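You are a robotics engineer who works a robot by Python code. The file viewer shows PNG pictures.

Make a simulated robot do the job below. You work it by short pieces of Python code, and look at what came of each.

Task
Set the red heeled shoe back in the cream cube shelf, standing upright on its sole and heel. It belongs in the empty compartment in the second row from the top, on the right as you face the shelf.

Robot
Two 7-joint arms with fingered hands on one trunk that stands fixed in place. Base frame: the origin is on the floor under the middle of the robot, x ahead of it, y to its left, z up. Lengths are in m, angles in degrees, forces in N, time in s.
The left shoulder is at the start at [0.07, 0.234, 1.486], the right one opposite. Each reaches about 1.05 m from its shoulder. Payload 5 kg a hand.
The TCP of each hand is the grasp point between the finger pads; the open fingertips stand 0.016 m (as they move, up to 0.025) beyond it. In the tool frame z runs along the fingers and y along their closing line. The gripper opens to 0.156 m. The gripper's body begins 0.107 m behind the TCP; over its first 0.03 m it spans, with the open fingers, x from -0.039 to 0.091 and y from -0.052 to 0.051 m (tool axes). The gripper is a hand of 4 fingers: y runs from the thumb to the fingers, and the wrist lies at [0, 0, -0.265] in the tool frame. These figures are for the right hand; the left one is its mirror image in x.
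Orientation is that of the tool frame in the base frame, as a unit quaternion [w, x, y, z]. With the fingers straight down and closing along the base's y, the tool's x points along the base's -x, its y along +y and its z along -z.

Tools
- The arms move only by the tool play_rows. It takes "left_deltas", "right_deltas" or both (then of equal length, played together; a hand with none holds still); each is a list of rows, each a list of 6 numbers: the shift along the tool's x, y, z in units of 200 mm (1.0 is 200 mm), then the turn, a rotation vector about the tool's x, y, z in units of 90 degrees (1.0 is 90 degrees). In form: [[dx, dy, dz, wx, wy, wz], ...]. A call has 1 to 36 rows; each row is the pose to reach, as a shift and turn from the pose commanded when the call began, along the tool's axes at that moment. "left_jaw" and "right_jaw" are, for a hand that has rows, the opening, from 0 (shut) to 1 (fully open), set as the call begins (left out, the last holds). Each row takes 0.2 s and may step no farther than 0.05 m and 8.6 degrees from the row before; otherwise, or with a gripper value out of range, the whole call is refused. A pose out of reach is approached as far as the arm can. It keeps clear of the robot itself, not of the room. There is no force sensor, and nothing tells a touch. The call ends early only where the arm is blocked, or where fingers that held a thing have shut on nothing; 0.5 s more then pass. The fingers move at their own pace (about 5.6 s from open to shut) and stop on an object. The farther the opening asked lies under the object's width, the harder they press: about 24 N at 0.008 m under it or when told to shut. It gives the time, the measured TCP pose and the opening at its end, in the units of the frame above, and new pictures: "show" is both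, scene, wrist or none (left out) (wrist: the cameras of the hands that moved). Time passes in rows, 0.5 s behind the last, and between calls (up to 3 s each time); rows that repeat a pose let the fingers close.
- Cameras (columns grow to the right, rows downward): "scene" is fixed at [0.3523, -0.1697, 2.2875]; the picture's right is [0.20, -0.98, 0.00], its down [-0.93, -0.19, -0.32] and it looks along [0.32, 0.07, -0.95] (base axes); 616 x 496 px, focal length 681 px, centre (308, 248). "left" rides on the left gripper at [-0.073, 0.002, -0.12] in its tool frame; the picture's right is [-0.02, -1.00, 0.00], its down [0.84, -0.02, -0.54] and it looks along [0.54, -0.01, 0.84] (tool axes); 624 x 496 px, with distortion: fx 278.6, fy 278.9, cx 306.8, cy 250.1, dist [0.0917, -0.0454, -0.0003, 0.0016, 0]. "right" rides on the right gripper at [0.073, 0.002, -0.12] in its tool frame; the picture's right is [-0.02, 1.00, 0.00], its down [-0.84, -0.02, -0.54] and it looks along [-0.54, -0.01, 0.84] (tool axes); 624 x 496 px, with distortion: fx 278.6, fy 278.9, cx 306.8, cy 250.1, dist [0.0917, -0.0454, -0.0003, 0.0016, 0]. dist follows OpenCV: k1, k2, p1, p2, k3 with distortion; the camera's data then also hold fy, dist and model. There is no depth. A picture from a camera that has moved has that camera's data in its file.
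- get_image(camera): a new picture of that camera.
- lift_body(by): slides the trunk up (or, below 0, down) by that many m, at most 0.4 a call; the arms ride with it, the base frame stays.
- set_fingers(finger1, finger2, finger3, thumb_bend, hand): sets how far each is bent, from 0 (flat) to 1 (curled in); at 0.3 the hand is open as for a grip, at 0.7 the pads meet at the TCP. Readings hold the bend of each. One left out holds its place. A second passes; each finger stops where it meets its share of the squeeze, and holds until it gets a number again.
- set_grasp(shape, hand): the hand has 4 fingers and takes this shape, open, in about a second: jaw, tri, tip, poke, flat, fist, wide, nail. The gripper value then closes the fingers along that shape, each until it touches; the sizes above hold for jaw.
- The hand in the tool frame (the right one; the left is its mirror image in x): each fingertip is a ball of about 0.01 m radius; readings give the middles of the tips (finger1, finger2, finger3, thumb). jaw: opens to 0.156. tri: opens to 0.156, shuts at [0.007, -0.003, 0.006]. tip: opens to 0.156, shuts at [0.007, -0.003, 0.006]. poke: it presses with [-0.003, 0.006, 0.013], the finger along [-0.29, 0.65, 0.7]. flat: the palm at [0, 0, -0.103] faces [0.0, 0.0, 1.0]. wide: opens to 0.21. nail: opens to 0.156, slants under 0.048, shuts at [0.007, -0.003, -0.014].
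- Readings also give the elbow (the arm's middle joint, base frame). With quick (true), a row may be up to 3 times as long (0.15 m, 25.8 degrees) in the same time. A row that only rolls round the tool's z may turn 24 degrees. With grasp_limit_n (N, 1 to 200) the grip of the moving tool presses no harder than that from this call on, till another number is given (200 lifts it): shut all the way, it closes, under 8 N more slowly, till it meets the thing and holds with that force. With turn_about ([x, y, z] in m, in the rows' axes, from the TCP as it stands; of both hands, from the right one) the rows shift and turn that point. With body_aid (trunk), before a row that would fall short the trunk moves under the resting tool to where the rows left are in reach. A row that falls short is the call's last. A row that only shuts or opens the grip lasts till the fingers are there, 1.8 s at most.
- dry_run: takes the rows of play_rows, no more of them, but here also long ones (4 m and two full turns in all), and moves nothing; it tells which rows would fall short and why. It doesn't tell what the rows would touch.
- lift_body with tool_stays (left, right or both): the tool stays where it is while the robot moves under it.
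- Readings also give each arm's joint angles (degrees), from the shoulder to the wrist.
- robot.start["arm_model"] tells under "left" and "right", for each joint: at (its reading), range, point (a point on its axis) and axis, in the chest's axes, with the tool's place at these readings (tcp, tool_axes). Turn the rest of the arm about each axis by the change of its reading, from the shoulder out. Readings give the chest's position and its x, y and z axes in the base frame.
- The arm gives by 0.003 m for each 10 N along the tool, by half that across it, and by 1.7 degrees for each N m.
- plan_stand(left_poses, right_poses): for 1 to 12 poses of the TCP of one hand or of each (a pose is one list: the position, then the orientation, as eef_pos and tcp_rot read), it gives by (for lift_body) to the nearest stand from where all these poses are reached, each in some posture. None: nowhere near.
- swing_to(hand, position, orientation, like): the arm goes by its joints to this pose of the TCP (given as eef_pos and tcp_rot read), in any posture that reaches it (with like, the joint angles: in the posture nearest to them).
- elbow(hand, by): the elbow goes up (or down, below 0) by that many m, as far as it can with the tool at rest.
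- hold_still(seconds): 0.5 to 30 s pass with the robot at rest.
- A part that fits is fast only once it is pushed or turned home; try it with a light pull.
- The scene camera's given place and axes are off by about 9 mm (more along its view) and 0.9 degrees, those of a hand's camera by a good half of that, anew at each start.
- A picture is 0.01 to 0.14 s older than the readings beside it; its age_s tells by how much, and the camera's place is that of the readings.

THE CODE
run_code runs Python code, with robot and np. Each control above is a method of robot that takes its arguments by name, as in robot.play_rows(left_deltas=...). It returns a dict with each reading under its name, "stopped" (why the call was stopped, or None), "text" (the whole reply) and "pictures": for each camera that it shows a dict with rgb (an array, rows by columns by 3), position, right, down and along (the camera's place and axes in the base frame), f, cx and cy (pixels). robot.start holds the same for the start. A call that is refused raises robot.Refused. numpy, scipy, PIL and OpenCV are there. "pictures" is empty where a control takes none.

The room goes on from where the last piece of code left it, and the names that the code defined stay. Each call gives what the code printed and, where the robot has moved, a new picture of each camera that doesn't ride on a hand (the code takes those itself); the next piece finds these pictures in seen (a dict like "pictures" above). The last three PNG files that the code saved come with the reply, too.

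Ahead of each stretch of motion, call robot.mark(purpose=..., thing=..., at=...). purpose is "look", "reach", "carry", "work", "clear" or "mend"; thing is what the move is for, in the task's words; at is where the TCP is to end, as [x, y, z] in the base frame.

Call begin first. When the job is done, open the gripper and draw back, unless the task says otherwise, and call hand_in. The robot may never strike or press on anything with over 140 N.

Request:
begin()

```text
The code runs in /workdir/runs/start0.
time_s: 0.0
left_eef_pos: [0.5055, 0.1714, 1.72]
left_tcp_rot: [0.0, 0.0, 1.0, 0.001]
left_grip_width: 0.1558
left_shape: jaw
left_bend: [0.3, 0.3, 0.3, 0.3]
left_fingertips: [[-0.0216, 0.0882, 0.0066], [0.0219, 0.0881, 0.0067], [0.0216, -0.0875, 0.0054], [-0.0216, -0.0878, 0.0051]]
left_joint angles: [160.7, 28.8, -132.5, 67.1, -37.5, 115.2, -63.2]
left_elbow: [0.1974, 0.3829, 1.7817]
right_eef_pos: [0.4189, -0.3312, 1.7215]
right_tcp_rot: [0.0, 0.0, 1.0, 0.001]
right_grip_width: 0.1558
right_shape: jaw
right_bend: [0.3, 0.3, 0.3, 0.3]
right_fingertips: [[0.0218, 0.0867, 0.0061], [-0.0224, 0.0869, 0.0058], [-0.0224, -0.087, 0.0066], [0.0222, -0.0874, 0.0056]]
right_joint angles: [8.6, 145.3, 15.0, 80.2, -33.9, 115.1, 97.2]
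right_elbow: [0.0562, -0.427, 1.781]
trunk travel left (down, up): [-0.872, 0.068]
chest position: [-0.0001, -0.0, 1.4862]
chest axes: [[1.0, -0.0002, -0.0001], [0.0002, 1.0, 0.0001], [0.0001, -0.0001, 1.0]]
at 0 s; pictures: scene
```

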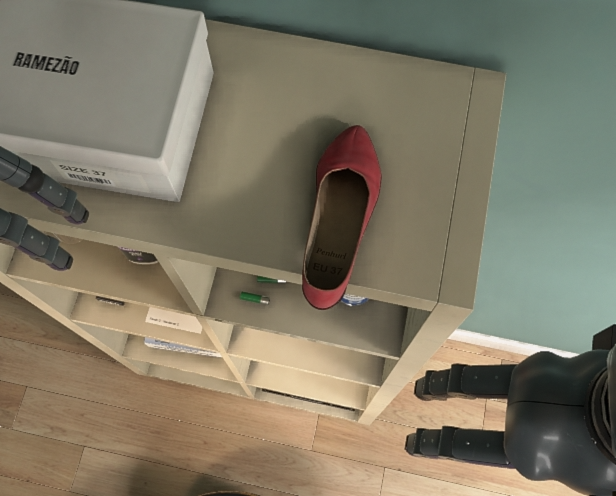

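```python
from PIL import Image
import json
print({k:v for k,v in robot.start.items() if k not in('pictures','text')})
P={}
for c in ['scene','left','right']:
    r=robot.get_image(camera=c)
    p=r['pictures'][c]; P[c]=p
    print(c,{k:v for k,v in p.items() if k!='rgb'})
    im=Image.fromarray(p['rgb']); im.resize((im.width*2,im.height*2),Image.LANCZOS).save(f'{c}0.png')
```

```text
{'stopped': None, 'time_s': 0.0, 'left_eef_pos': [0.5055, 0.1714, 1.72], 'left_tcp_rot': [0.0, 0.0, 1.0, 0.001], 'left_grip_width': 0.1558, 'left_shape': 'jaw', 'left_bend': [0.3, 0.3, 0.3, 0.3], 'left_fingertips': [[-0.0216, 0.0882, 0.0066], [0.0219, 0.0881, 0.0067], [0.0216, -0.0875, 0.0054], [-0.0216, -0.0878, 0.0051]], 'left_joint angles': [160.7, 28.8, -132.5, 67.1, -37.5, 115.2, -63.2], 'left_elbow': [0.1974, 0.3829, 1.7817], 'right_eef_pos': [0.4189, -0.3312, 1.7215], 'right_tcp_rot': [0.0, 0.0, 1.0, 0.001], 'right_grip_width': 0.1558, 'right_shape': 'jaw', 'right_bend': [0.3, 0.3, 0.3, 0.3], 'right_fingertips': [[0.0218, 0.0867, 0.0061], [-0.0224, 0.0869, 0.0058], [-0.0224, -0.087, 0.0066], [0.0222, -0.0874, 0.0056]], 'right_joint angles': [8.6, 145.3, 15.0, 80.2, -33.9, 115.1, 97.2], 'right_elbow': [0.0562, -0.427, 1.781], 'trunk travel left (down, up)': [-0.872, 0.068], 'chest position': [-0.0001, -0.0, 1.4862], 'chest axes': [[1.0, -0.0002, -0.0001], [0.0002, 1.0, 0.0001], [0.0001, -0.0001, 1.0]], 'arm_model': {'left': {'at': [160.72, 28.81, -132.46, 67.12, -37.48, 115.16, -63.2], 'range': [[-66.0, 170.0], [-23.0, 147.0], [-147.0, 147.0], [2.0, 144.0], [-164.0, 164.0], [-115.0, 115.0], [-172.0, 172.0]], 'point': [[0.0698, 0.1571, 0.0001], [0.0698, 0.2337, 0.0001], [0.1003, 0.2845, 0.0873], [0.1962, 0.3818, 0.2944], [0.3046, 0.3495, 0.3755], [0.5061, 0.1716, 0.4978], [0.5061, 0.1716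, 0.4428]], 'axis': [[0.0, -1.0, 0.0001], [-0.944, 0.0, 0.3301], [-0.2892, -0.482, -0.8271], [0.589, 0.5915, -0.5506], [-0.8077, 0.4082, -0.4255], [0.4511, 0.8925, 0.0], [-0.0003, 0.0001, 1.0]], 'slides': [False, False, False, False, False, False, False], 'tcp': [0.5061, 0.1716, 0.2332], 'tool_axes': [[-1.0, 0.0002, -0.0003], [0.0002, 1.0, -0.0001], [0.0003, -0.0001, -1.0]]}, 'right': {'at': [8.6, 145.27, 15.02, 80.2, -33.93, 115.11, 97.18], 'range': [[-66.0, 170.0], [-23.0, 147.0], [-147.0, 147.0], [2.0, 144.0], [-164.0, 164.0], [-115.0, 115.0], [-172.0, 172.0]], 'point': [[0.0698, -0.1569, 0.0001], [0.0698, -0.2335, 0.0001], [0.0568, -0.2935, 0.0858], [0.0572, -0.4267, 0.2952], [0.1695, -0.431, 0.3773], [0.4192, -0.3312, 0.4993], [0.4192, -0.3312, 0.4443]], 'axis': [[0.0, -1.0, 0.0001], [-0.9887, 0.0, -0.1497], [-0.123, -0.5696, 0.8126], [-0.3385, 0.7938, 0.5052], [0.8983, 0.1129, 0.4245], [-0.1247, 0.9922, -0.0002], [0.0003, -0.0001, -1.0]], 'slides': [False, False, False, False, False, False, False], 'tcp': [0.4193, -0.3313, 0.2346], 'tool_axes': [[-1.0, 0.0003, -0.0003], [0.0003, 1.0, -0.0001], [0.0003, -0.0001, -1.0]]}}}
scene {'position': array([ 0.3523, -0.1697,  2.2875]), 'right': array([ 0.2029, -0.9792,  0.    ]), 'down': array([-0.9266, -0.192 , -0.3234]), 'along': array([ 0.3167,  0.0656, -0.9463]), 'f': 681.4, 'cx': 308.0, 'cy': 248.0, 'age_s': 0.034}
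left {'position': array([0.578 , 0.1721, 1.84  ]), 'right': array([ 2.210e-02, -9.997e-01, -4.000e-04]), 'down': array([-0.8382, -0.0187,  0.5451]), 'along': array([-0.545 , -0.0117, -0.8384]), 'f': 278.6, 'cx': 306.8, 'cy': 250.1, 'fy': 278.9, 'dist': array([ 0.0917, -0.0454, -0.0003,  0.0016,  0.    ]), 'model': 'radial', 'age_s': 0.025}
right {'position': array([ 0.3468, -0.3303,  1.84  ]), 'right': array([0.0259, 0.9997, 0.001 ]), 'down': array([ 0.8381, -0.0223,  0.5451]), 'along': array([ 0.5449, -0.0133, -0.8384]), 'f': 278.6, 'cx': 306.8, 'cy': 250.1, 'fy': 278.9, 'dist': array([ 0.0917, -0.0454, -0.0003,  0.0016,  0.    ]), 'model': 'radial', 'age_s': 0.044}
at 0 s; pictures: scene0.png, left0.png, right0.png
```

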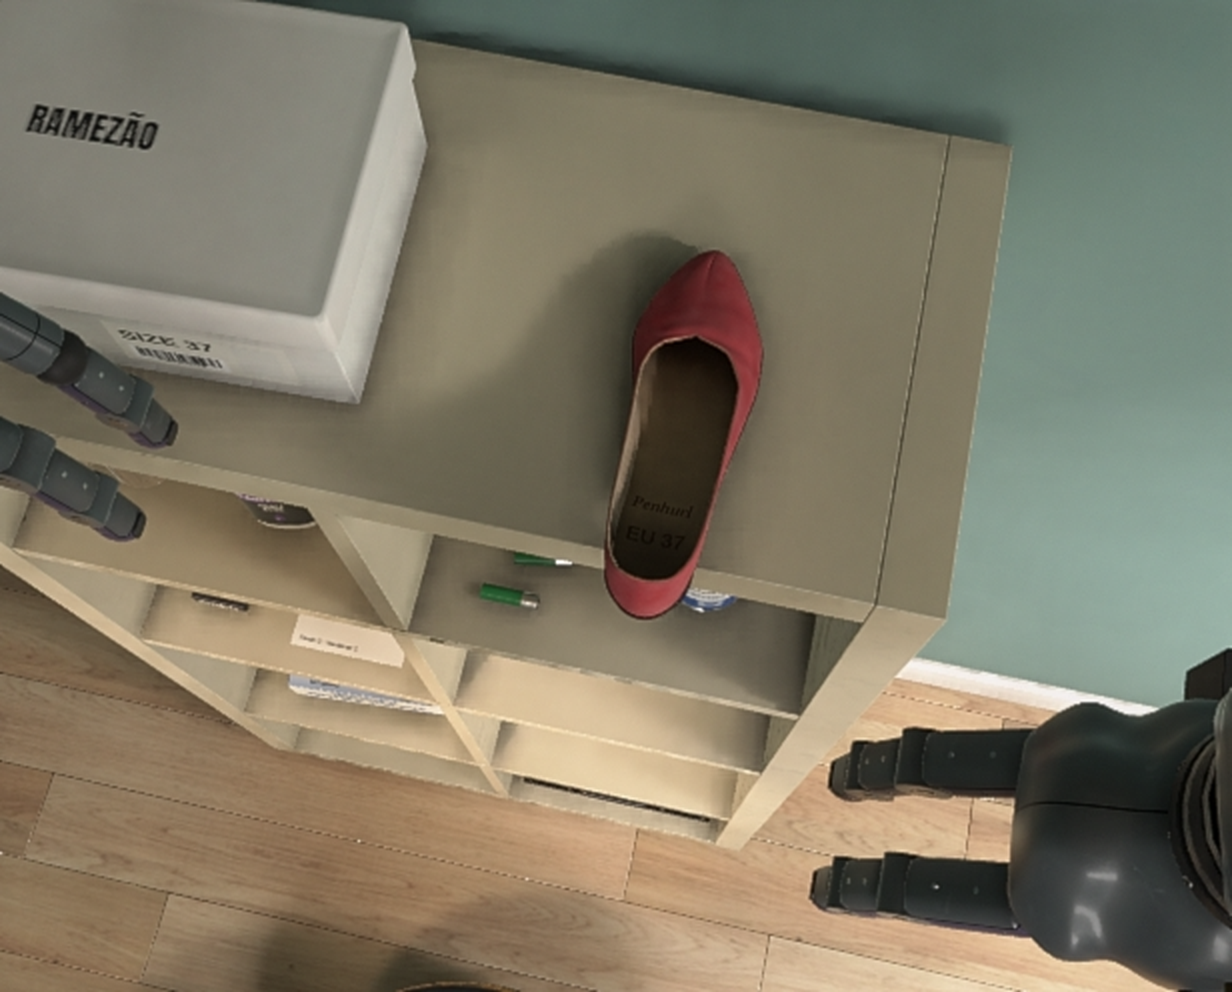

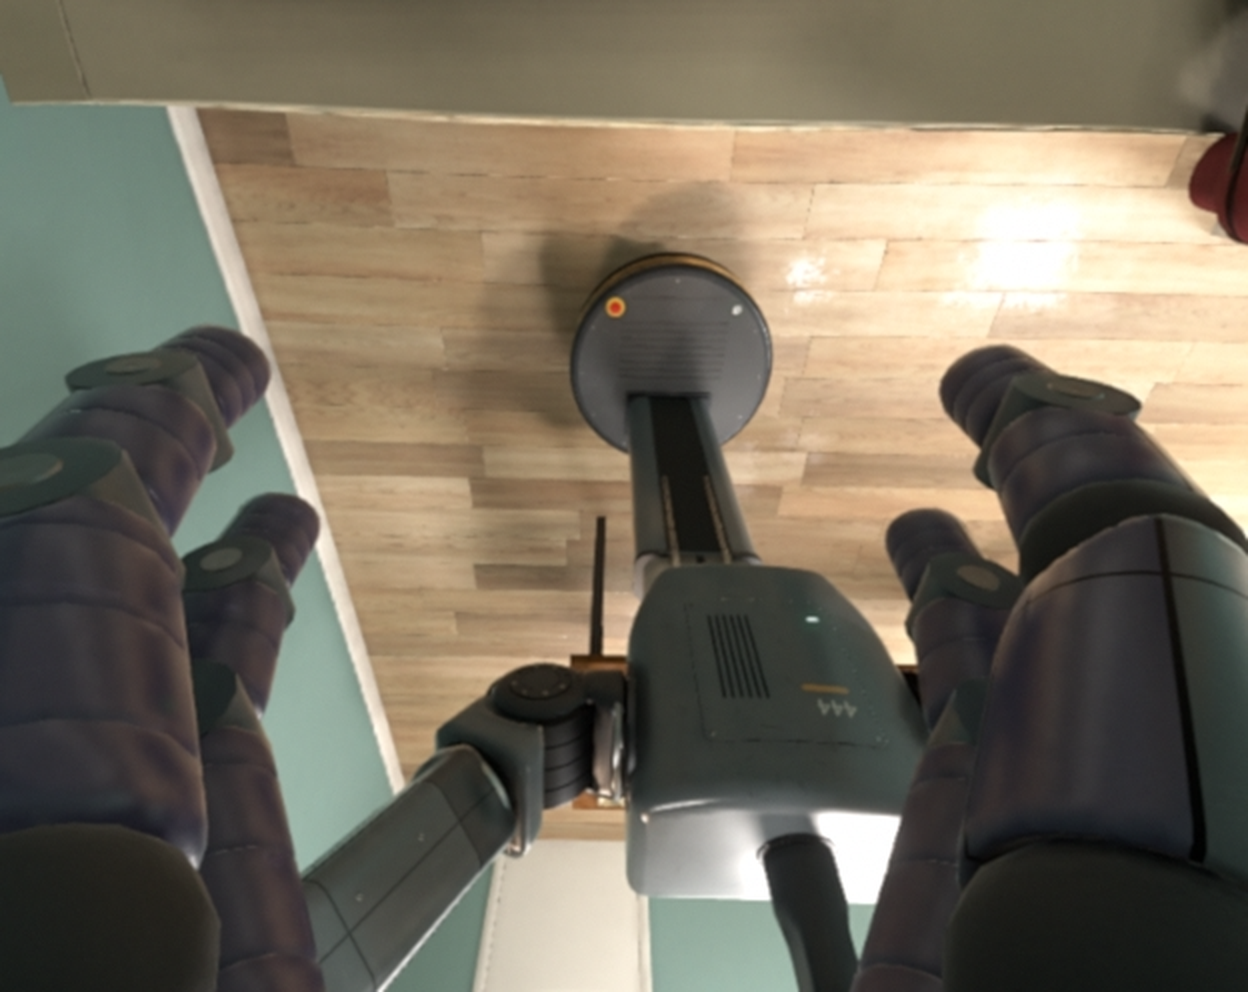

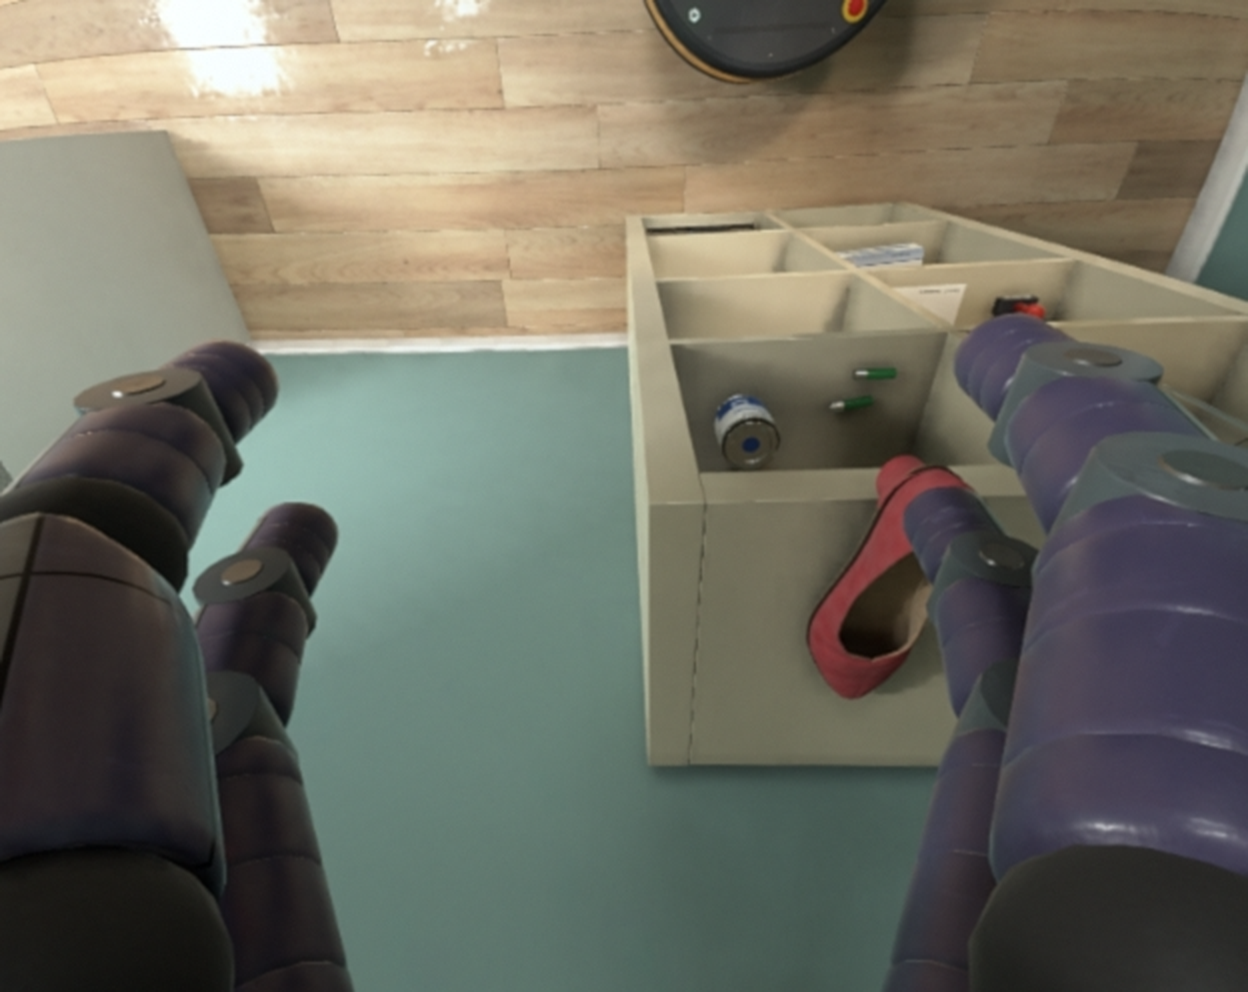

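```python
import cv2
from scipy.spatial.transform import Rotation as R, Slerp
np.set_printoptions(precision=4,suppress=True,linewidth=160)
def ray(p,u,v):
    if 'dist' in p:
        K=np.array([[p['f'],0,p['cx']],[0,p['fy'],p['cy']],[0,0,1]])
        x,y=cv2.undistortPoints(np.array([[[u,v]]],float),K,np.array(p['dist'],float))[0,0]
    else: x,y=(u-p['cx'])/p['f'],(v-p['cy'])/p['f']
    d=np.array(p['right'])*x+np.array(p['down'])*y+np.array(p['along'])
    return np.array(p['position']),d/np.linalg.norm(d)
def proj(p,X):
    X=np.atleast_2d(X)-p['position']
    C=np.stack([X@p['right'],X@p['down'],X@p['along']],1)
    if 'dist' in p:
        K=np.array([[p['f'],0,p['cx']],[0,p['fy'],p['cy']],[0,0,1]])
        return cv2.projectPoints(C,np.zeros(3),np.zeros(3),K,np.array(p['dist'],float))[0][:,0]
    return np.stack([p['cx']+p['f']*C[:,0]/C[:,2],p['cy']+p['f']*C[:,1]/C[:,2]],1)
def tri(rs):
    A=np.zeros((3,3));b=np.zeros(3)
    for o,d in rs:
        M=np.eye(3)-np.outer(d,d);A+=M;b+=M@o
    X=np.linalg.solve(A,b)
    return X,[float(np.round(np.linalg.norm(np.cross(X-o,d)),4)) for o,d in rs]
def onplane(r,ax,val):
    o,d=r; return o+d*(val-o[ax])/d[ax]
h=lambda u,v,s=2:((u+.5)/s-.5,(v+.5)/s-.5)
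pts={'tfr':((947,617),(650,503)),'tbr':((1011,146),(649,766)),'bfr':((738,848),(627,216)),'seamf':((875,603),(706,503)),'seamb':((948,135),(690,765)),'toe':((716,251),(853,697)),'vamp':((696,337),(872,659)),
'sh1r':((797,717),(670,342)),'sh2r':((759,772),(656,280)),'sh3r':((733,821),(647,237)),'cross1':((402,635),(952,329))}
for k,(a,b) in pts.items():
    print(k,*tri([ray(P['scene'],*h(*a)),ray(P['right'],*h(*b))]))
def crop(p,box,s,name):
    im=Image.fromarray(p['rgb']).crop(box); im.resize((im.width*s,im.height*s),Image.BICUBIC).save(name)
crop(P['scene'],(260,100,420,330),5,'a.png')
crop(P['right'],(380,210,520,370),7,'b.png')
crop(P['left'],(524,0,624,140),7,'c.png')
```

```text
tfr [ 0.5768 -0.3156  1.4995] [0.008, 0.008]
tbr [ 0.9128 -0.316   1.4926] [0.0092, 0.0092]
bfr [ 0.5283 -0.3044  0.3127] [0.0079, 0.0079]
seamf [ 0.5762 -0.2738  1.5014] [0.0069, 0.0069]
seamb [ 0.9115 -0.2731  1.4933] [0.0096, 0.0096]
toe [ 0.7785 -0.1374  1.5147] [0.01, 0.01]
vamp [ 0.7114 -0.1386  1.5289] [0.0075, 0.0075]
sh1r [ 0.5621 -0.2719  1.1737] [0.0072, 0.0072]
sh2r [ 0.5526 -0.2708  0.8918] [0.008, 0.008]
sh3r [ 0.5296 -0.2714  0.6225] [0.0075, 0.0075]
cross1 [0.5653 0.063  1.1584] [0.007, 0.007]
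at 0 s; pictures: a.png, b.png, c.png
```

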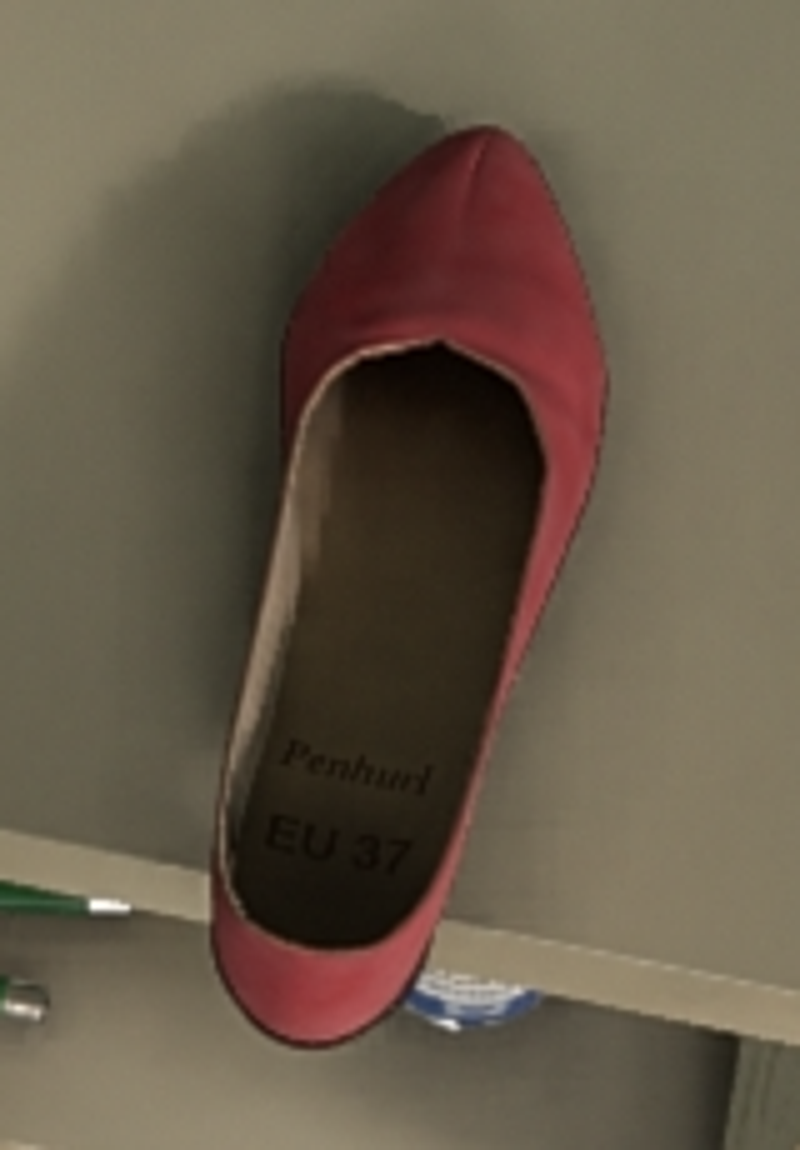

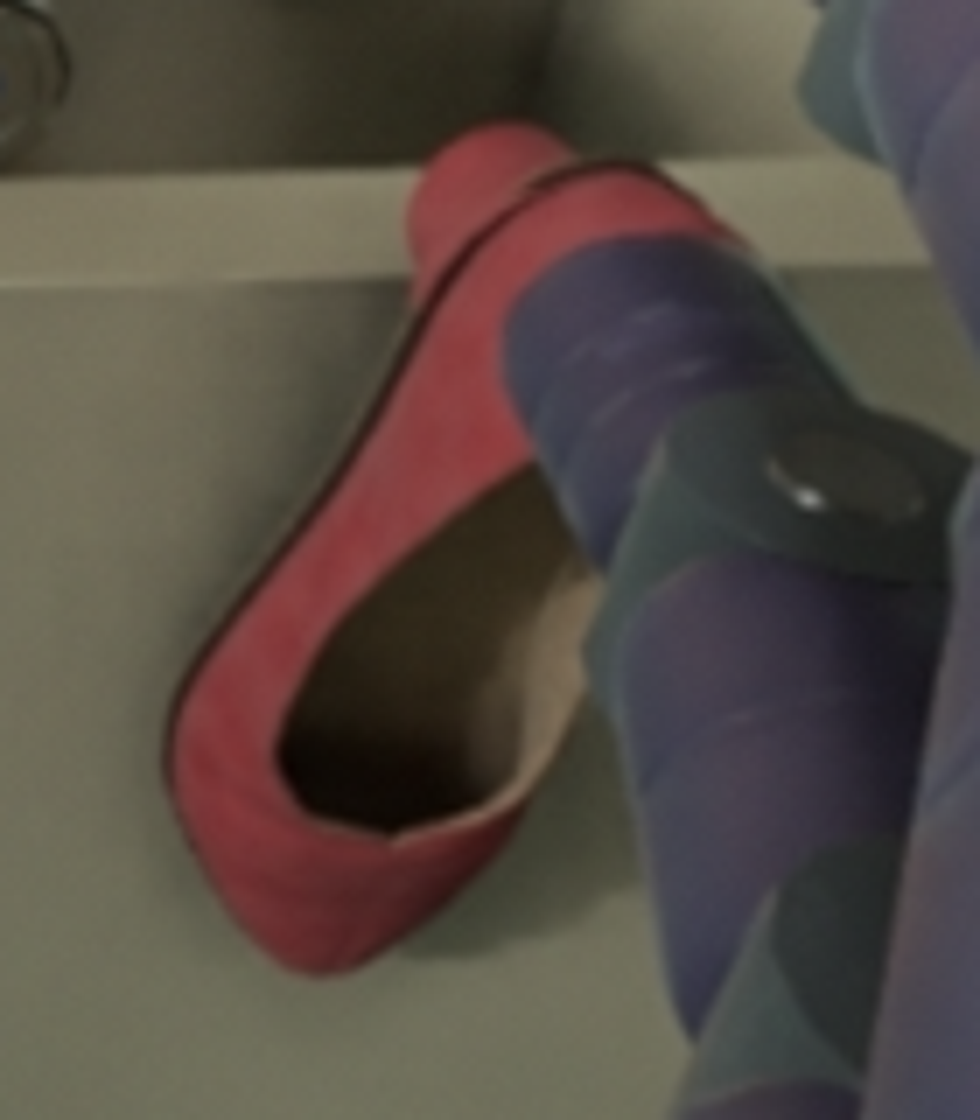

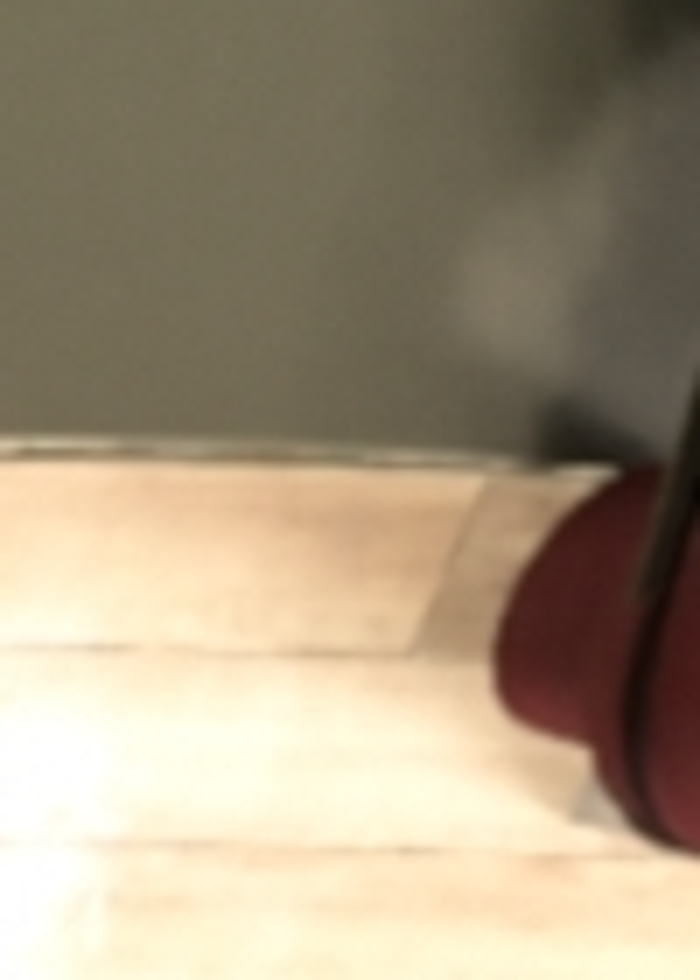

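```python
from PIL import ImageDraw
def gcrop(p,box,s,name,step=10,gain=1.0,marks=None):
    a=np.clip(p['rgb'].astype(float)*gain,0,255).astype(np.uint8)
    im=Image.fromarray(a).crop(box); im=im.resize((im.width*s,im.height*s),Image.BICUBIC)
    d=ImageDraw.Draw(im)
    for u in range(-(-box[0]//step)*step,box[2],step):
        x=(u-box[0]+.5)*s; d.text((x-8,2),str(u),fill=(255,255,0))
        for v in range(-(-box[1]//step)*step,box[3],step):
            y=(v-box[1]+.5)*s; d.ellipse((x-1,y-1,x+1,y+1),fill=(0,255,255))
    for v in range(-(-box[1]//step)*step,box[3],step):
        d.text((2,(v-box[1]+.5)*s-5),str(v),fill=(255,255,0))
    if marks is not None:
        for u,v in marks:
            x=(u-box[0]+.5)*s;y=(v-box[1]+.5)*s; d.ellipse((x-2,y-2,x+2,y+2),fill=(0,255,0))
    im.save(name)
gcrop(P['scene'],(330,280,490,470),6,'a.png')
gcrop(P['right'],(300,90,490,270),6,'b.png')
gcrop(P['scene'],(0,190,270,410),5,'c.png')
```

```text
at 0 s; pictures: a.png, b.png, c.png
```

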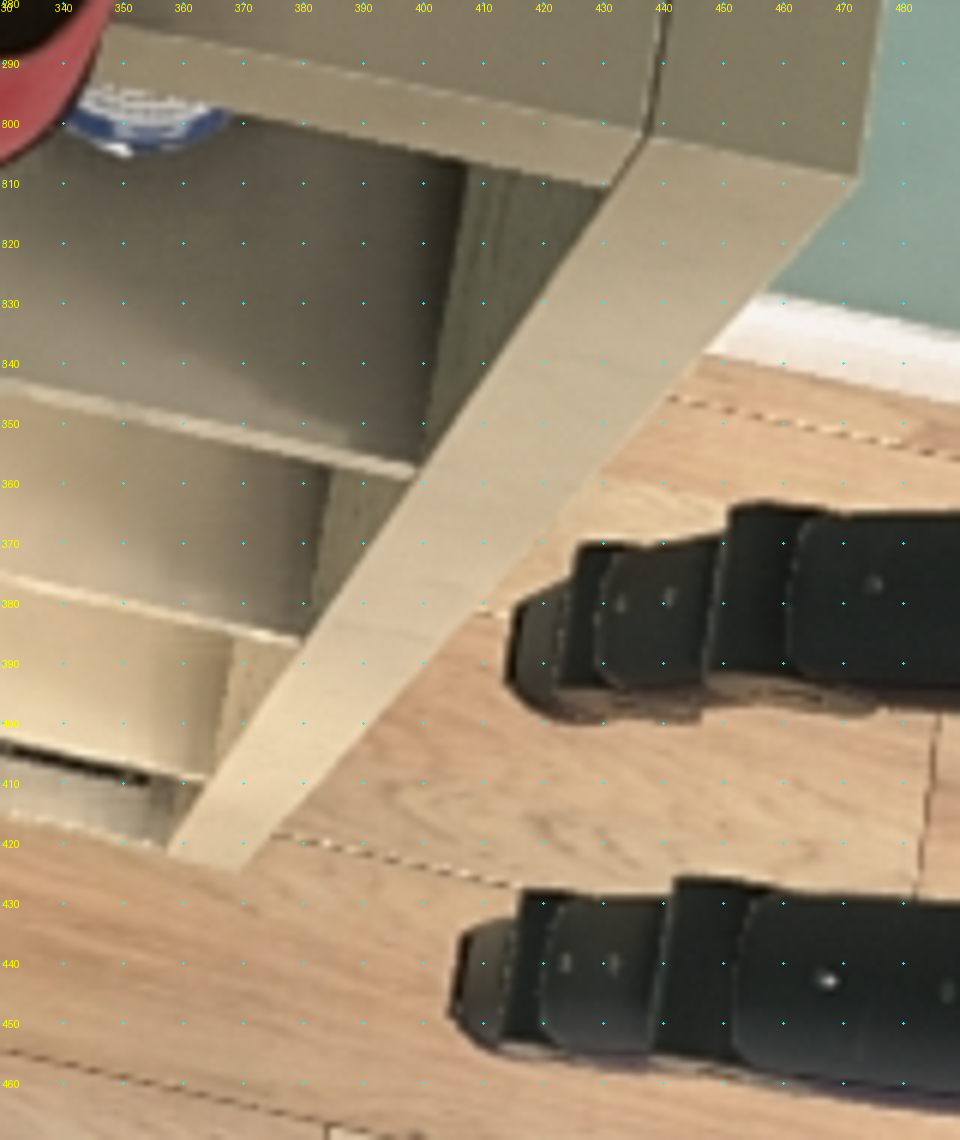

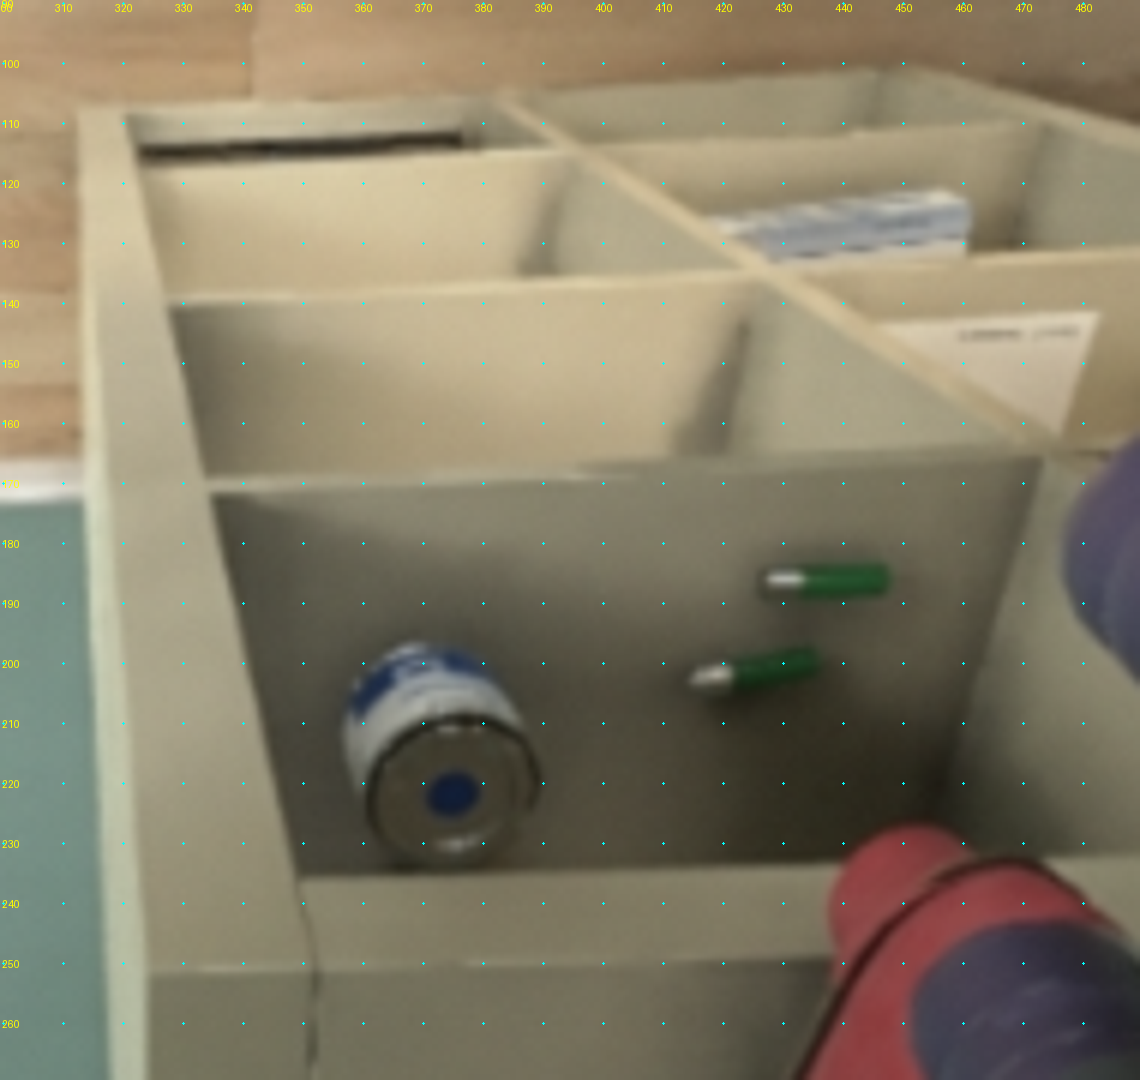

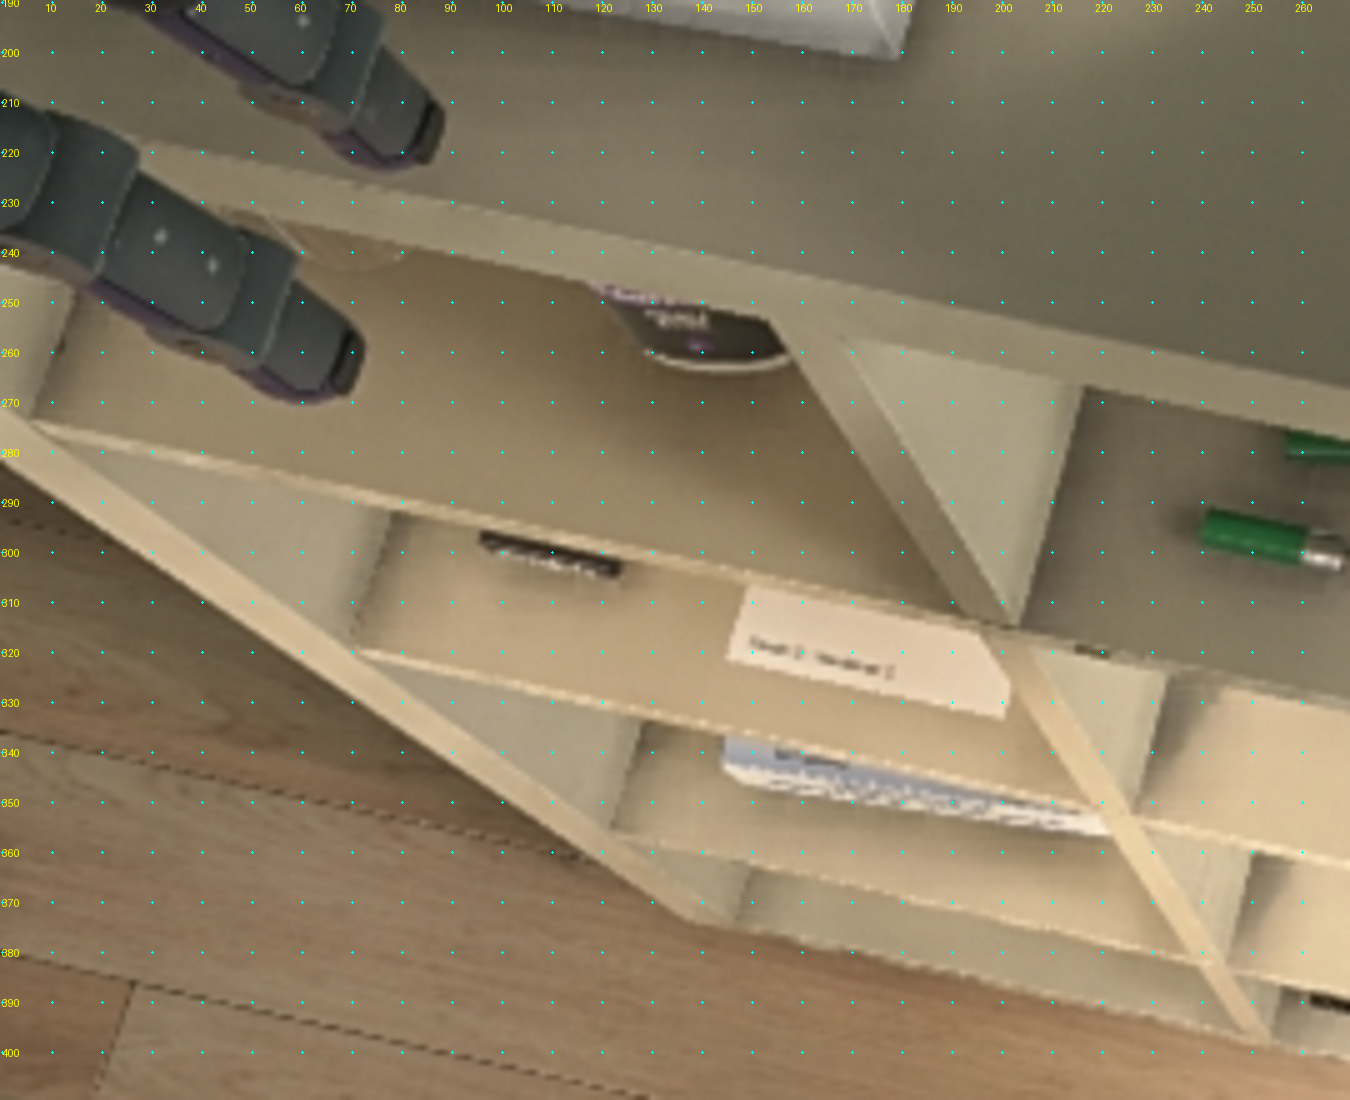

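```python
from scipy.optimize import least_squares
def q2R(q): return R.from_quat([q[1],q[2],q[3],q[0]])
def R2q(r):
    q=r.as_quat(); return [float(q[3]),float(q[0]),float(q[1]),float(q[2])]
def adj(p,e):
    r=R.from_rotvec(e[3:]); q=dict(p)
    q['position']=p['position']+e[:3]
    for k in('right','down','along'): q[k]=r.apply(p[k])
    return q
def shelfpts(s):
    x0,y0,th,H,W,D,ts,tt,z1,z2,z3,td=s
    L={'tfr':(0,0,H),'tbr':(D,0,H),'seamf':(0,ts,H),'seamb':(D,ts,H),'tir':(0,ts,H-tt),'s1r':(0,ts,z1),'s2r':(0,ts,z2),'s3r':(0,ts,z3),'bfr':(0,0,0),'bir':(0,ts,0),
     's1l':(0,W-ts,z1),'s2l':(0,W-ts,z2),'s3l':(0,W-ts,z3),'s1d':(0,W/2-td/2,z1),'s2d':(0,W/2-td/2,z2),'tdr':(0,W/2-td/2,H-tt),'tdl':(0,W/2+td/2,H-tt),'bfl':(0,W,0),'tfl':(0,W,H),'seaml':(0,W-ts,H)}
    r=R.from_euler('z',th)
    return {k:r.apply(v)+[x0,y0,0] for k,v in L.items()}
obs={'scene':{'tfr':(472.5,308.7),'tbr':(505.2,72.7),'seamf':(437.3,301.7),'seamb':(473.7,67.3),'tir':(431,310.5),'s1r':(398.8,357),'s2r':(379.7,385.5),'s3r':(364,408.3),'bfr':(369,424.7),'bir':(357.3,422.2),'s1l':(6,273.5),'s2l':(70.5,319),'s3l':(121,355),'s1d':(203,314.7),'s2d':(226.3,352.3),'tdr':(166,256),'tdl':(153,253.3),'bfl':(137,373.5)},
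'right':{'tfr':(324,251.7),'seamf':(352.3,251),'tbr':(324.3,382.7),'seamb':(344.7,382.3),'tir':(349.3,236),'s1r':(334.3,171.5),'s2r':(327.3,140.5),'s3r':(322.5,118.3),'bfr':(312.5,107.5),'s1d':(473,165.5),'s2d':(425,135.5),'bfl':(451,100.3)},
'left':{'tfl':(5.3,51.2),'seaml':(44.2,49.3)}}
S=robot.start
tips={hd:q2R(S[hd+'_tcp_rot']).apply(S[hd+'_fingertips'])+S[hd+'_eef_pos'] for hd in('left','right')}
print(proj(P['scene'],tips['right']),proj(P['scene'],tips['left']))
print(proj(P['right'],tips['right'])*2,proj(P['left'],tips['left'])*2)
cams=['scene','right','left']
def res(x,usetips=True):
    sp=shelfpts(x[:12]);r=[]
    for i,c in enumerate(cams):
        e=x[12+6*i:18+6*i];p=adj(P[c],e)
        for k,uv in obs[c].items(): r+=list((proj(p,sp[k])[0]-uv)/0.7)
        s=1 if c=='scene' else .55
        r+=list(e[:3]/(0.006*s))+list(e[3:]/np.radians(.55*s))
        if c=='scene' and usetips:
            r+=list(((proj(p,tips['right'][:2])-[(416,444),(425.5,388)])/2.5).ravel())
            r+=list(((proj(p,tips['left'][2:])-[(60.5,258),(76,212)])/2.5).ravel())
        if c=='left':
            X=onplane(ray(p,600,66.0),2,x[3]); r.append((R.from_euler('z',-x[2]).apply(X-[x[0],x[1],0])[0])/0.001)
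    return np.array(r)
x0=np.r_[.58,-.32,0,1.47,.77,.35,.04,.04,1.1,.74,.38,.016,np.zeros(18)]
for ut in(False,True):
    sol=least_squares(res,x0,args=(ut,),loss='soft_l1')
    sd=np.sqrt(np.diag(np.linalg.inv(sol.jac.T@sol.jac)))
    print(sol.x[:12],sd[:12],sol.cost,sep='\n');print(sol.x[12:].reshape(3,6)*[1,1,1,57.3,57.3,57.3])
print(np.round(res(sol.x),1))
PA={c:adj(P[c],sol.x[12+6*i:18+6*i]) for i,c in enumerate(cams)}
for k,(a,b) in pts.items():
    print(k,*tri([ray(PA['scene'],*h(*a)),ray(PA['right'],*h(*b))]))
```

```text
[[409.8979 443.3344]
 [418.0137 388.9572]
 [629.5404 433.1143]
 [627.6032 490.2534]] [[-110.5623  184.0701]
 [-129.613   227.509 ]
 [  56.5553  264.6756]
 [  72.0883  219.8452]]
[[998.5381 378.0362]
 [941.2085 535.8436]
 [305.0637 546.6748]
 [236.641  396.2273]] [[230.3035 379.1604]
 [288.0638 531.2349]
 [926.1427 543.9655]
 [990.5409 396.738 ]]
[ 0.5812 -0.3137 -0.0004  1.4977  0.7851  0.3322  0.0421  0.0434  1.1358  0.7961  0.3627  0.0178]
[0.003  0.0029 0.0046 0.0032 0.0032 0.0021 0.0006 0.0019 0.0042 0.0058 0.0085 0.0012]
15.385124467404594
[[-0.0077  0.0007 -0.0081  0.2979 -0.5867  0.4691]
 [ 0.0014 -0.0001  0.001  -0.3135 -0.6912 -0.3996]
 [ 0.0001 -0.0001  0.0009  0.0703 -0.0077  0.1234]]
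[ 0.5815 -0.3133  0.0019  1.4969  0.7841  0.3316  0.0421  0.0436  1.1351  0.7957  0.3628  0.0178]
[0.0017 0.0014 0.0041 0.003  0.0029 0.0019 0.0006 0.0018 0.0041 0.0058 0.0085 0.0012]
16.08473809468108
[[-0.0073  0.0003 -0.0102  0.2996 -0.5856  0.6121]
 [ 0.0018 -0.0001 -0.     -0.3215 -0.6889 -0.2849]
 [-0.0005 -0.0005  0.0005  0.0296  0.0226  0.2467]]
[-0.3  0.   0.1 -0.  -0.6 -0.4  0.4 -0.3 -0.4  0.1  0.5  0.5  0.   0.9  0.8  0.4 -0.1 -1.2 -1.6 -1.6 -0.1  0.2 -0.6  0.1 -0.1  0.3  0.3  1.3 -0.2  0.8  0.6
 -0.3  0.1 -0.4  0.5 -1.1 -1.2  0.  -1.7  0.5 -1.1  1.1  0.2 -0.5 -0.2 -0.2 -0.1  0.3  0.2  0.7  0.2  0.3  0.5  0.3 -0.1 -0.7 -0.6 -0.4 -0.4  0.1 -0.3  0.2
 -0.5 -0.6 -0.6  0.4 -0.1  0.7  1.4 -0.1  1.5 -0.3 -0.6  0.6  0.6 -0.  -0.  -1.1 -2.3 -0.9 -0.7 -0.4  0.6  0.7 -0.1 -0.2  0.2  0.1  0.1  0.8 -0.3]
tfr [ 0.5818 -0.3134  1.4961] [0.0013, 0.0013]
tbr [ 0.9118 -0.3125  1.4988] [0.0003, 0.0003]
bfr [ 0.5756 -0.3093  0.0483] [0.0013, 0.0013]
seamf [ 0.5814 -0.2714  1.4974] [0.0003, 0.0003]
seamb [ 0.9116 -0.27    1.4983] [0.0002, 0.0002]
toe [ 0.7815 -0.1347  1.5154] [0.0017, 0.0017]
vamp [ 0.7143 -0.1361  1.529 ] [0.0002, 0.0002]
sh1r [ 0.5793 -0.2698  1.1354] [0.0003, 0.0003]
sh2r [ 0.5801 -0.2692  0.8017] [0.0011, 0.0011]
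sh3r [ 0.5647 -0.2705  0.4663] [0.0009, 0.0009]
cross1 [0.5775 0.073  1.1356] [0.0005, 0.0005]
at 0 s; pictures: none, as the robot has not moved
```

```python
gcrop(P['scene'],(290,115,400,320),6,'a.png',gain=1.5)
gcrop(P['right'],(395,220,505,355),9,'b.png',gain=1.5)
gcrop(P['left'],(574,40,624,130),10,'c.png',gain=2.0)
```

```text
at 0 s; pictures: a.png, b.png, c.png
```

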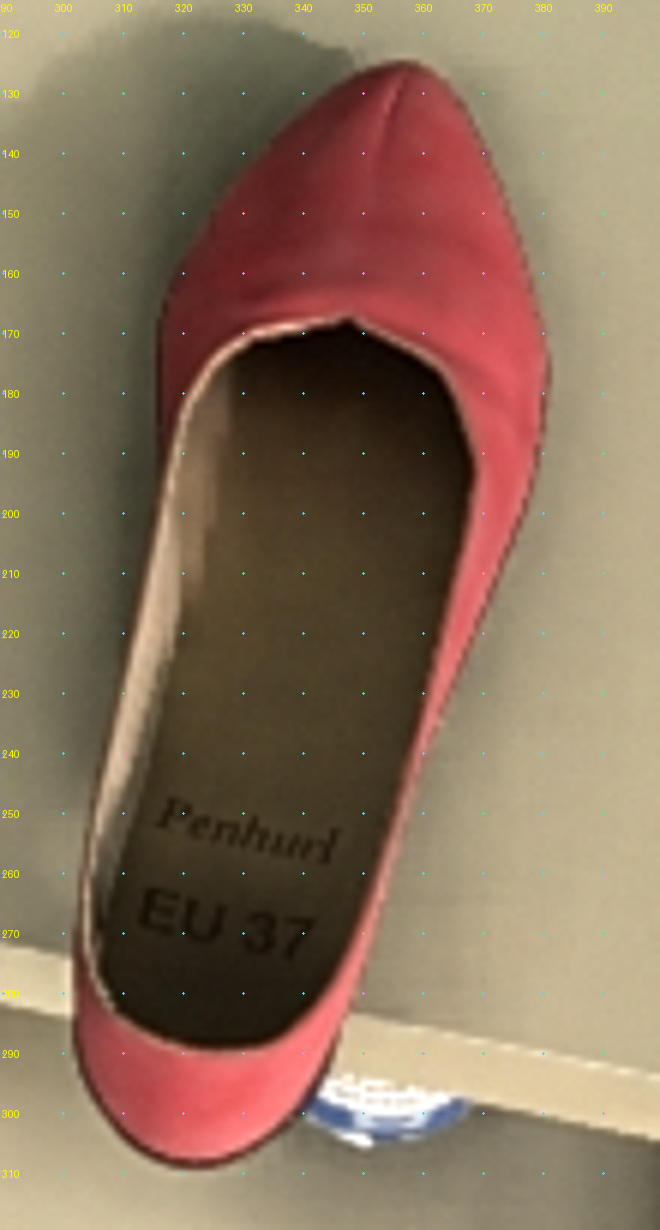

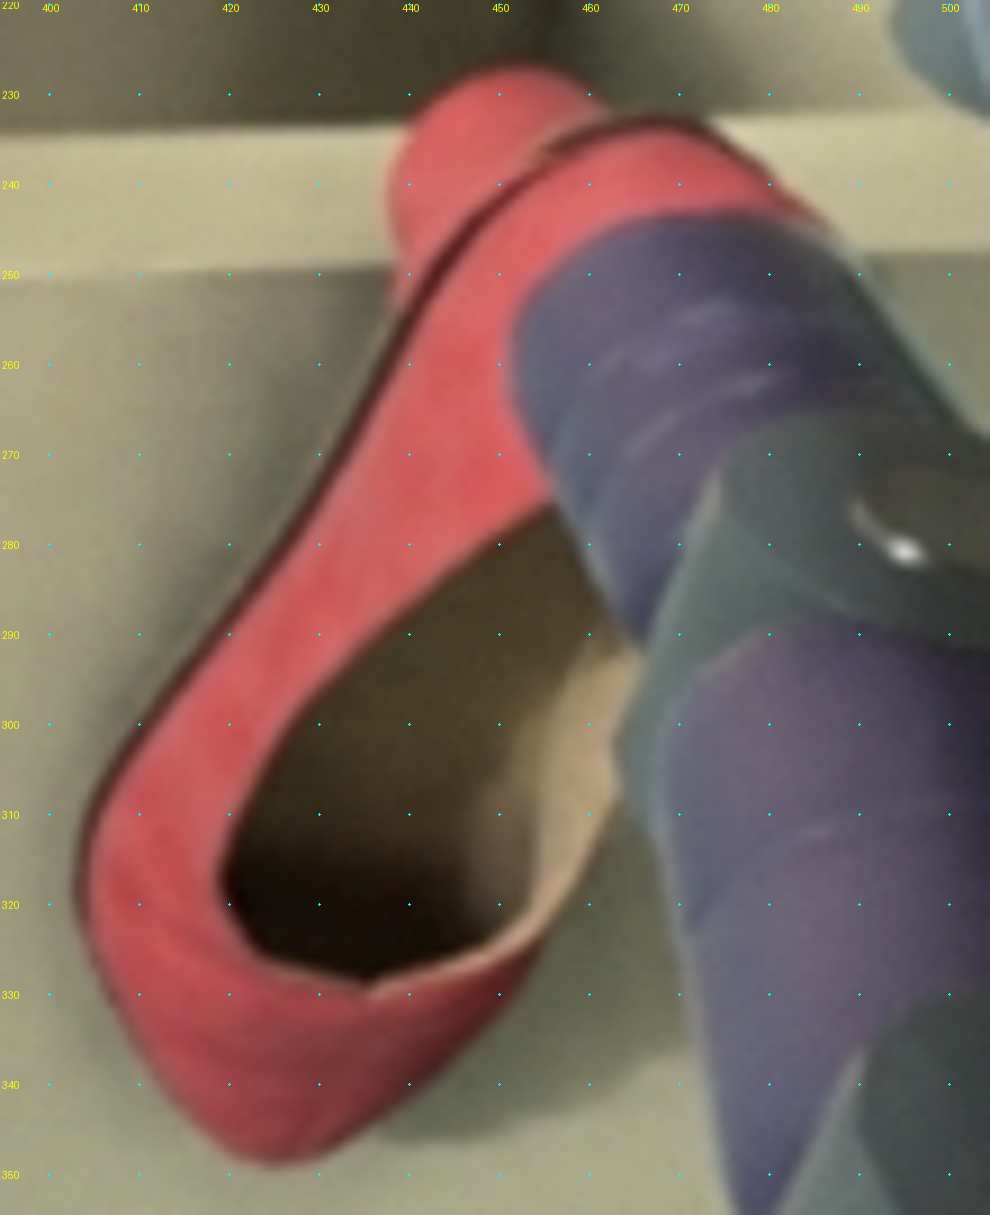

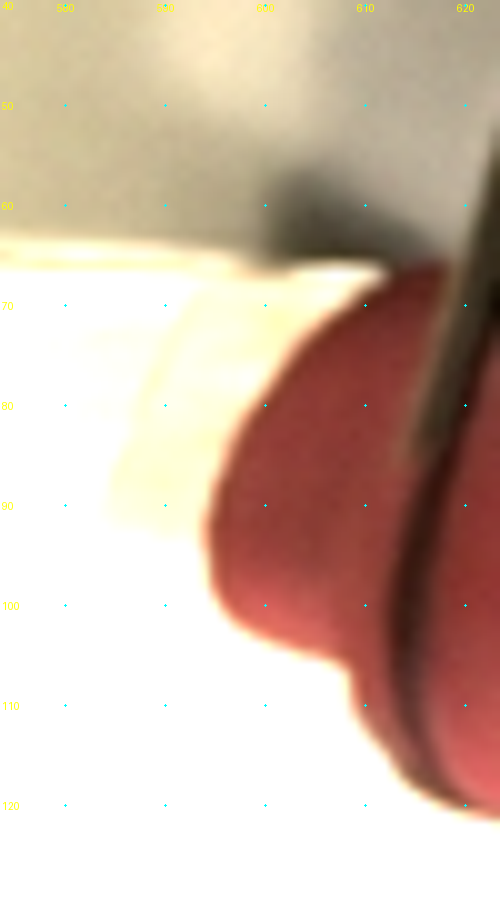

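```python
def dens(c,n=20):
    c=np.array(c,float); return np.concatenate([np.linspace(a,b,n,endpoint=False) for a,b in zip(c[:-1],c[1:])])
def match(pa,ca,pb,cb):
    rb=[ray(pb,*q) for q in dens(cb)];out=[]
    for a in ca:
        ra=ray(pa,*a)
        dd=[abs((r[0]-ra[0])@np.cross(ra[1],r[1]))/np.linalg.norm(np.cross(ra[1],r[1])) for r in rb]
        i=int(np.argmin(dd));X,e=tri([ra,rb[i]]);out.append(X);print(a,X,e,i)
    return np.array(out)
sole_s=[(372,142),(377,158),(380.7,174),(379.5,190),(376,203),(369,222),(361,240),(355,260),(350,275),(345,290),(340,298.5),(333,305),(326,308),(321,308.3)]
sole_r=[(408,333),(403.3,318),(405,308),(411,299),(420,287.5),(429,275),(436,262),(442,250.5),(449,242),(456,236),(462,233.5)]
print('sole');so=match(PA['right'],sole_r,PA['scene'],sole_s)
top_s=[(348,167.5),(363,176),(369,192),(366,210),(361,232),(356,252),(351,268),(345,280),(337,287.5),(326,289.5)]
top_r=[(423,326),(418.7,317),(421,308),(428,297),(440,286),(449,280),(456,275.3)]
print('top');to=match(PA['right'],top_r,PA['scene'],top_s)
print('heel back sole',tri([ray(PA['scene'],321,308.3),ray(PA['right'],468,232.7),ray(PA['left'],619,120.5)]))
for z in(1.46,1.47,1.48,1.497):
    print(z,'R',[onplane(ray(PA['right'],*q),2,z)[:2] for q in[(439,249),(437.5,241),(441,232),(447,228),(453,226.7)]])
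    print(z,'L',[onplane(ray(PA['left'],*q),2,z)[:2] for q in[(612,67),(603,74),(597,83),(594,93),(596,101),(602,104)]])
```

```text
sole
(408, 333) [ 0.7555 -0.165   1.5024] [0.0, 0.0] 14
(403.3, 318) [ 0.7192 -0.1779  1.5007] [0.0001, 0.0001] 49
(405, 308) [ 0.6964 -0.1785  1.5   ] [0.0001, 0.0001] 72
(411, 299) [ 0.6685 -0.1756  1.5077] [0.0001, 0.0001] 93
(420, 287.5) [ 0.6372 -0.1703  1.5161] [0.0001, 0.0001] 115
(429, 275) [ 0.6054 -0.1672  1.5259] [0.0002, 0.0002] 137
(436, 262) [ 0.5794 -0.1647  1.5302] [0.0001, 0.0001] 162
(442, 250.5) [ 0.5599 -0.1621  1.5317] [0.0001, 0.0001] 184
(449, 242) [ 0.5471 -0.1565  1.5316] [0.0001, 0.0001] 209
(456, 236) [ 0.5397 -0.1491  1.5296] [0.0, 0.0] 231
(462, 233.5) [ 0.5366 -0.1424  1.5289] [0.0, 0.0] 253
top
(423, 326) [ 0.709  -0.1561  1.5269] [0.0002, 0.0002] 20
(418.7, 317) [ 0.7316 -0.1458  1.4874] [0.0, 0.0] 11
(421, 308) [ 0.6673 -0.1677  1.5288] [0.0001, 0.0001] 58
(428, 297) [ 0.635  -0.1673  1.539 ] [0.0001, 0.0001] 78
(440, 286) [ 0.5983 -0.1661  1.5575] [0.0002, 0.0002] 102
(449, 280) [ 0.5777 -0.1647  1.5698] [0.0, 0.0] 119
(456, 275.3) [ 0.5652 -0.1624  1.5761] [0.0001, 0.0001] 133
heel back sole (array([ 0.5355, -0.1382,  1.5297]), [0.0024, 0.002, 0.001])
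1.46 R [array([ 0.606 , -0.1283]), array([ 0.5908, -0.134 ]), array([ 0.5745, -0.1325]), array([ 0.5678, -0.1253]), array([ 0.5658, -0.1171])]
1.46 L [array([ 0.5813, -0.1663]), array([ 0.5738, -0.1594]), array([ 0.5646, -0.1571]), array([ 0.5544, -0.159 ]), array([ 0.5463, -0.1659]), array([ 0.5435, -0.1748])]
1.47 R [array([ 0.5992, -0.1336]), array([ 0.5844, -0.1392]), array([ 0.5686, -0.1377]), array([ 0.562 , -0.1307]), array([ 0.5601, -0.1227])]
1.47 L [array([ 0.5812, -0.1575]), array([ 0.5739, -0.1507]), array([ 0.5649, -0.1484]), array([ 0.555 , -0.1503]), array([ 0.5471, -0.157 ]), array([ 0.5444, -0.1657])]
1.48 R [array([ 0.5925, -0.139 ]), array([ 0.578 , -0.1444]), array([ 0.5627, -0.1429]), array([ 0.5562, -0.1361]), array([ 0.5544, -0.1284])]
1.48 L [array([ 0.5811, -0.1486]), array([ 0.574, -0.142]), array([ 0.5653, -0.1398]), array([ 0.5556, -0.1416]), array([ 0.5479, -0.1482]), array([ 0.5453, -0.1566])]
1.497 R [array([ 0.581, -0.148]), array([ 0.5672, -0.1532]), array([ 0.5525, -0.1518]), array([ 0.5464, -0.1453]), array([ 0.5447, -0.1379])]
1.497 L [array([ 0.5809, -0.1335]), array([ 0.5742, -0.1272]), array([ 0.5659, -0.1251]), array([ 0.5567, -0.1269]), array([ 0.5493, -0.1331]), array([ 0.5468, -0.1412])]
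at 0 s; pictures: none, as the robot has not moved
```

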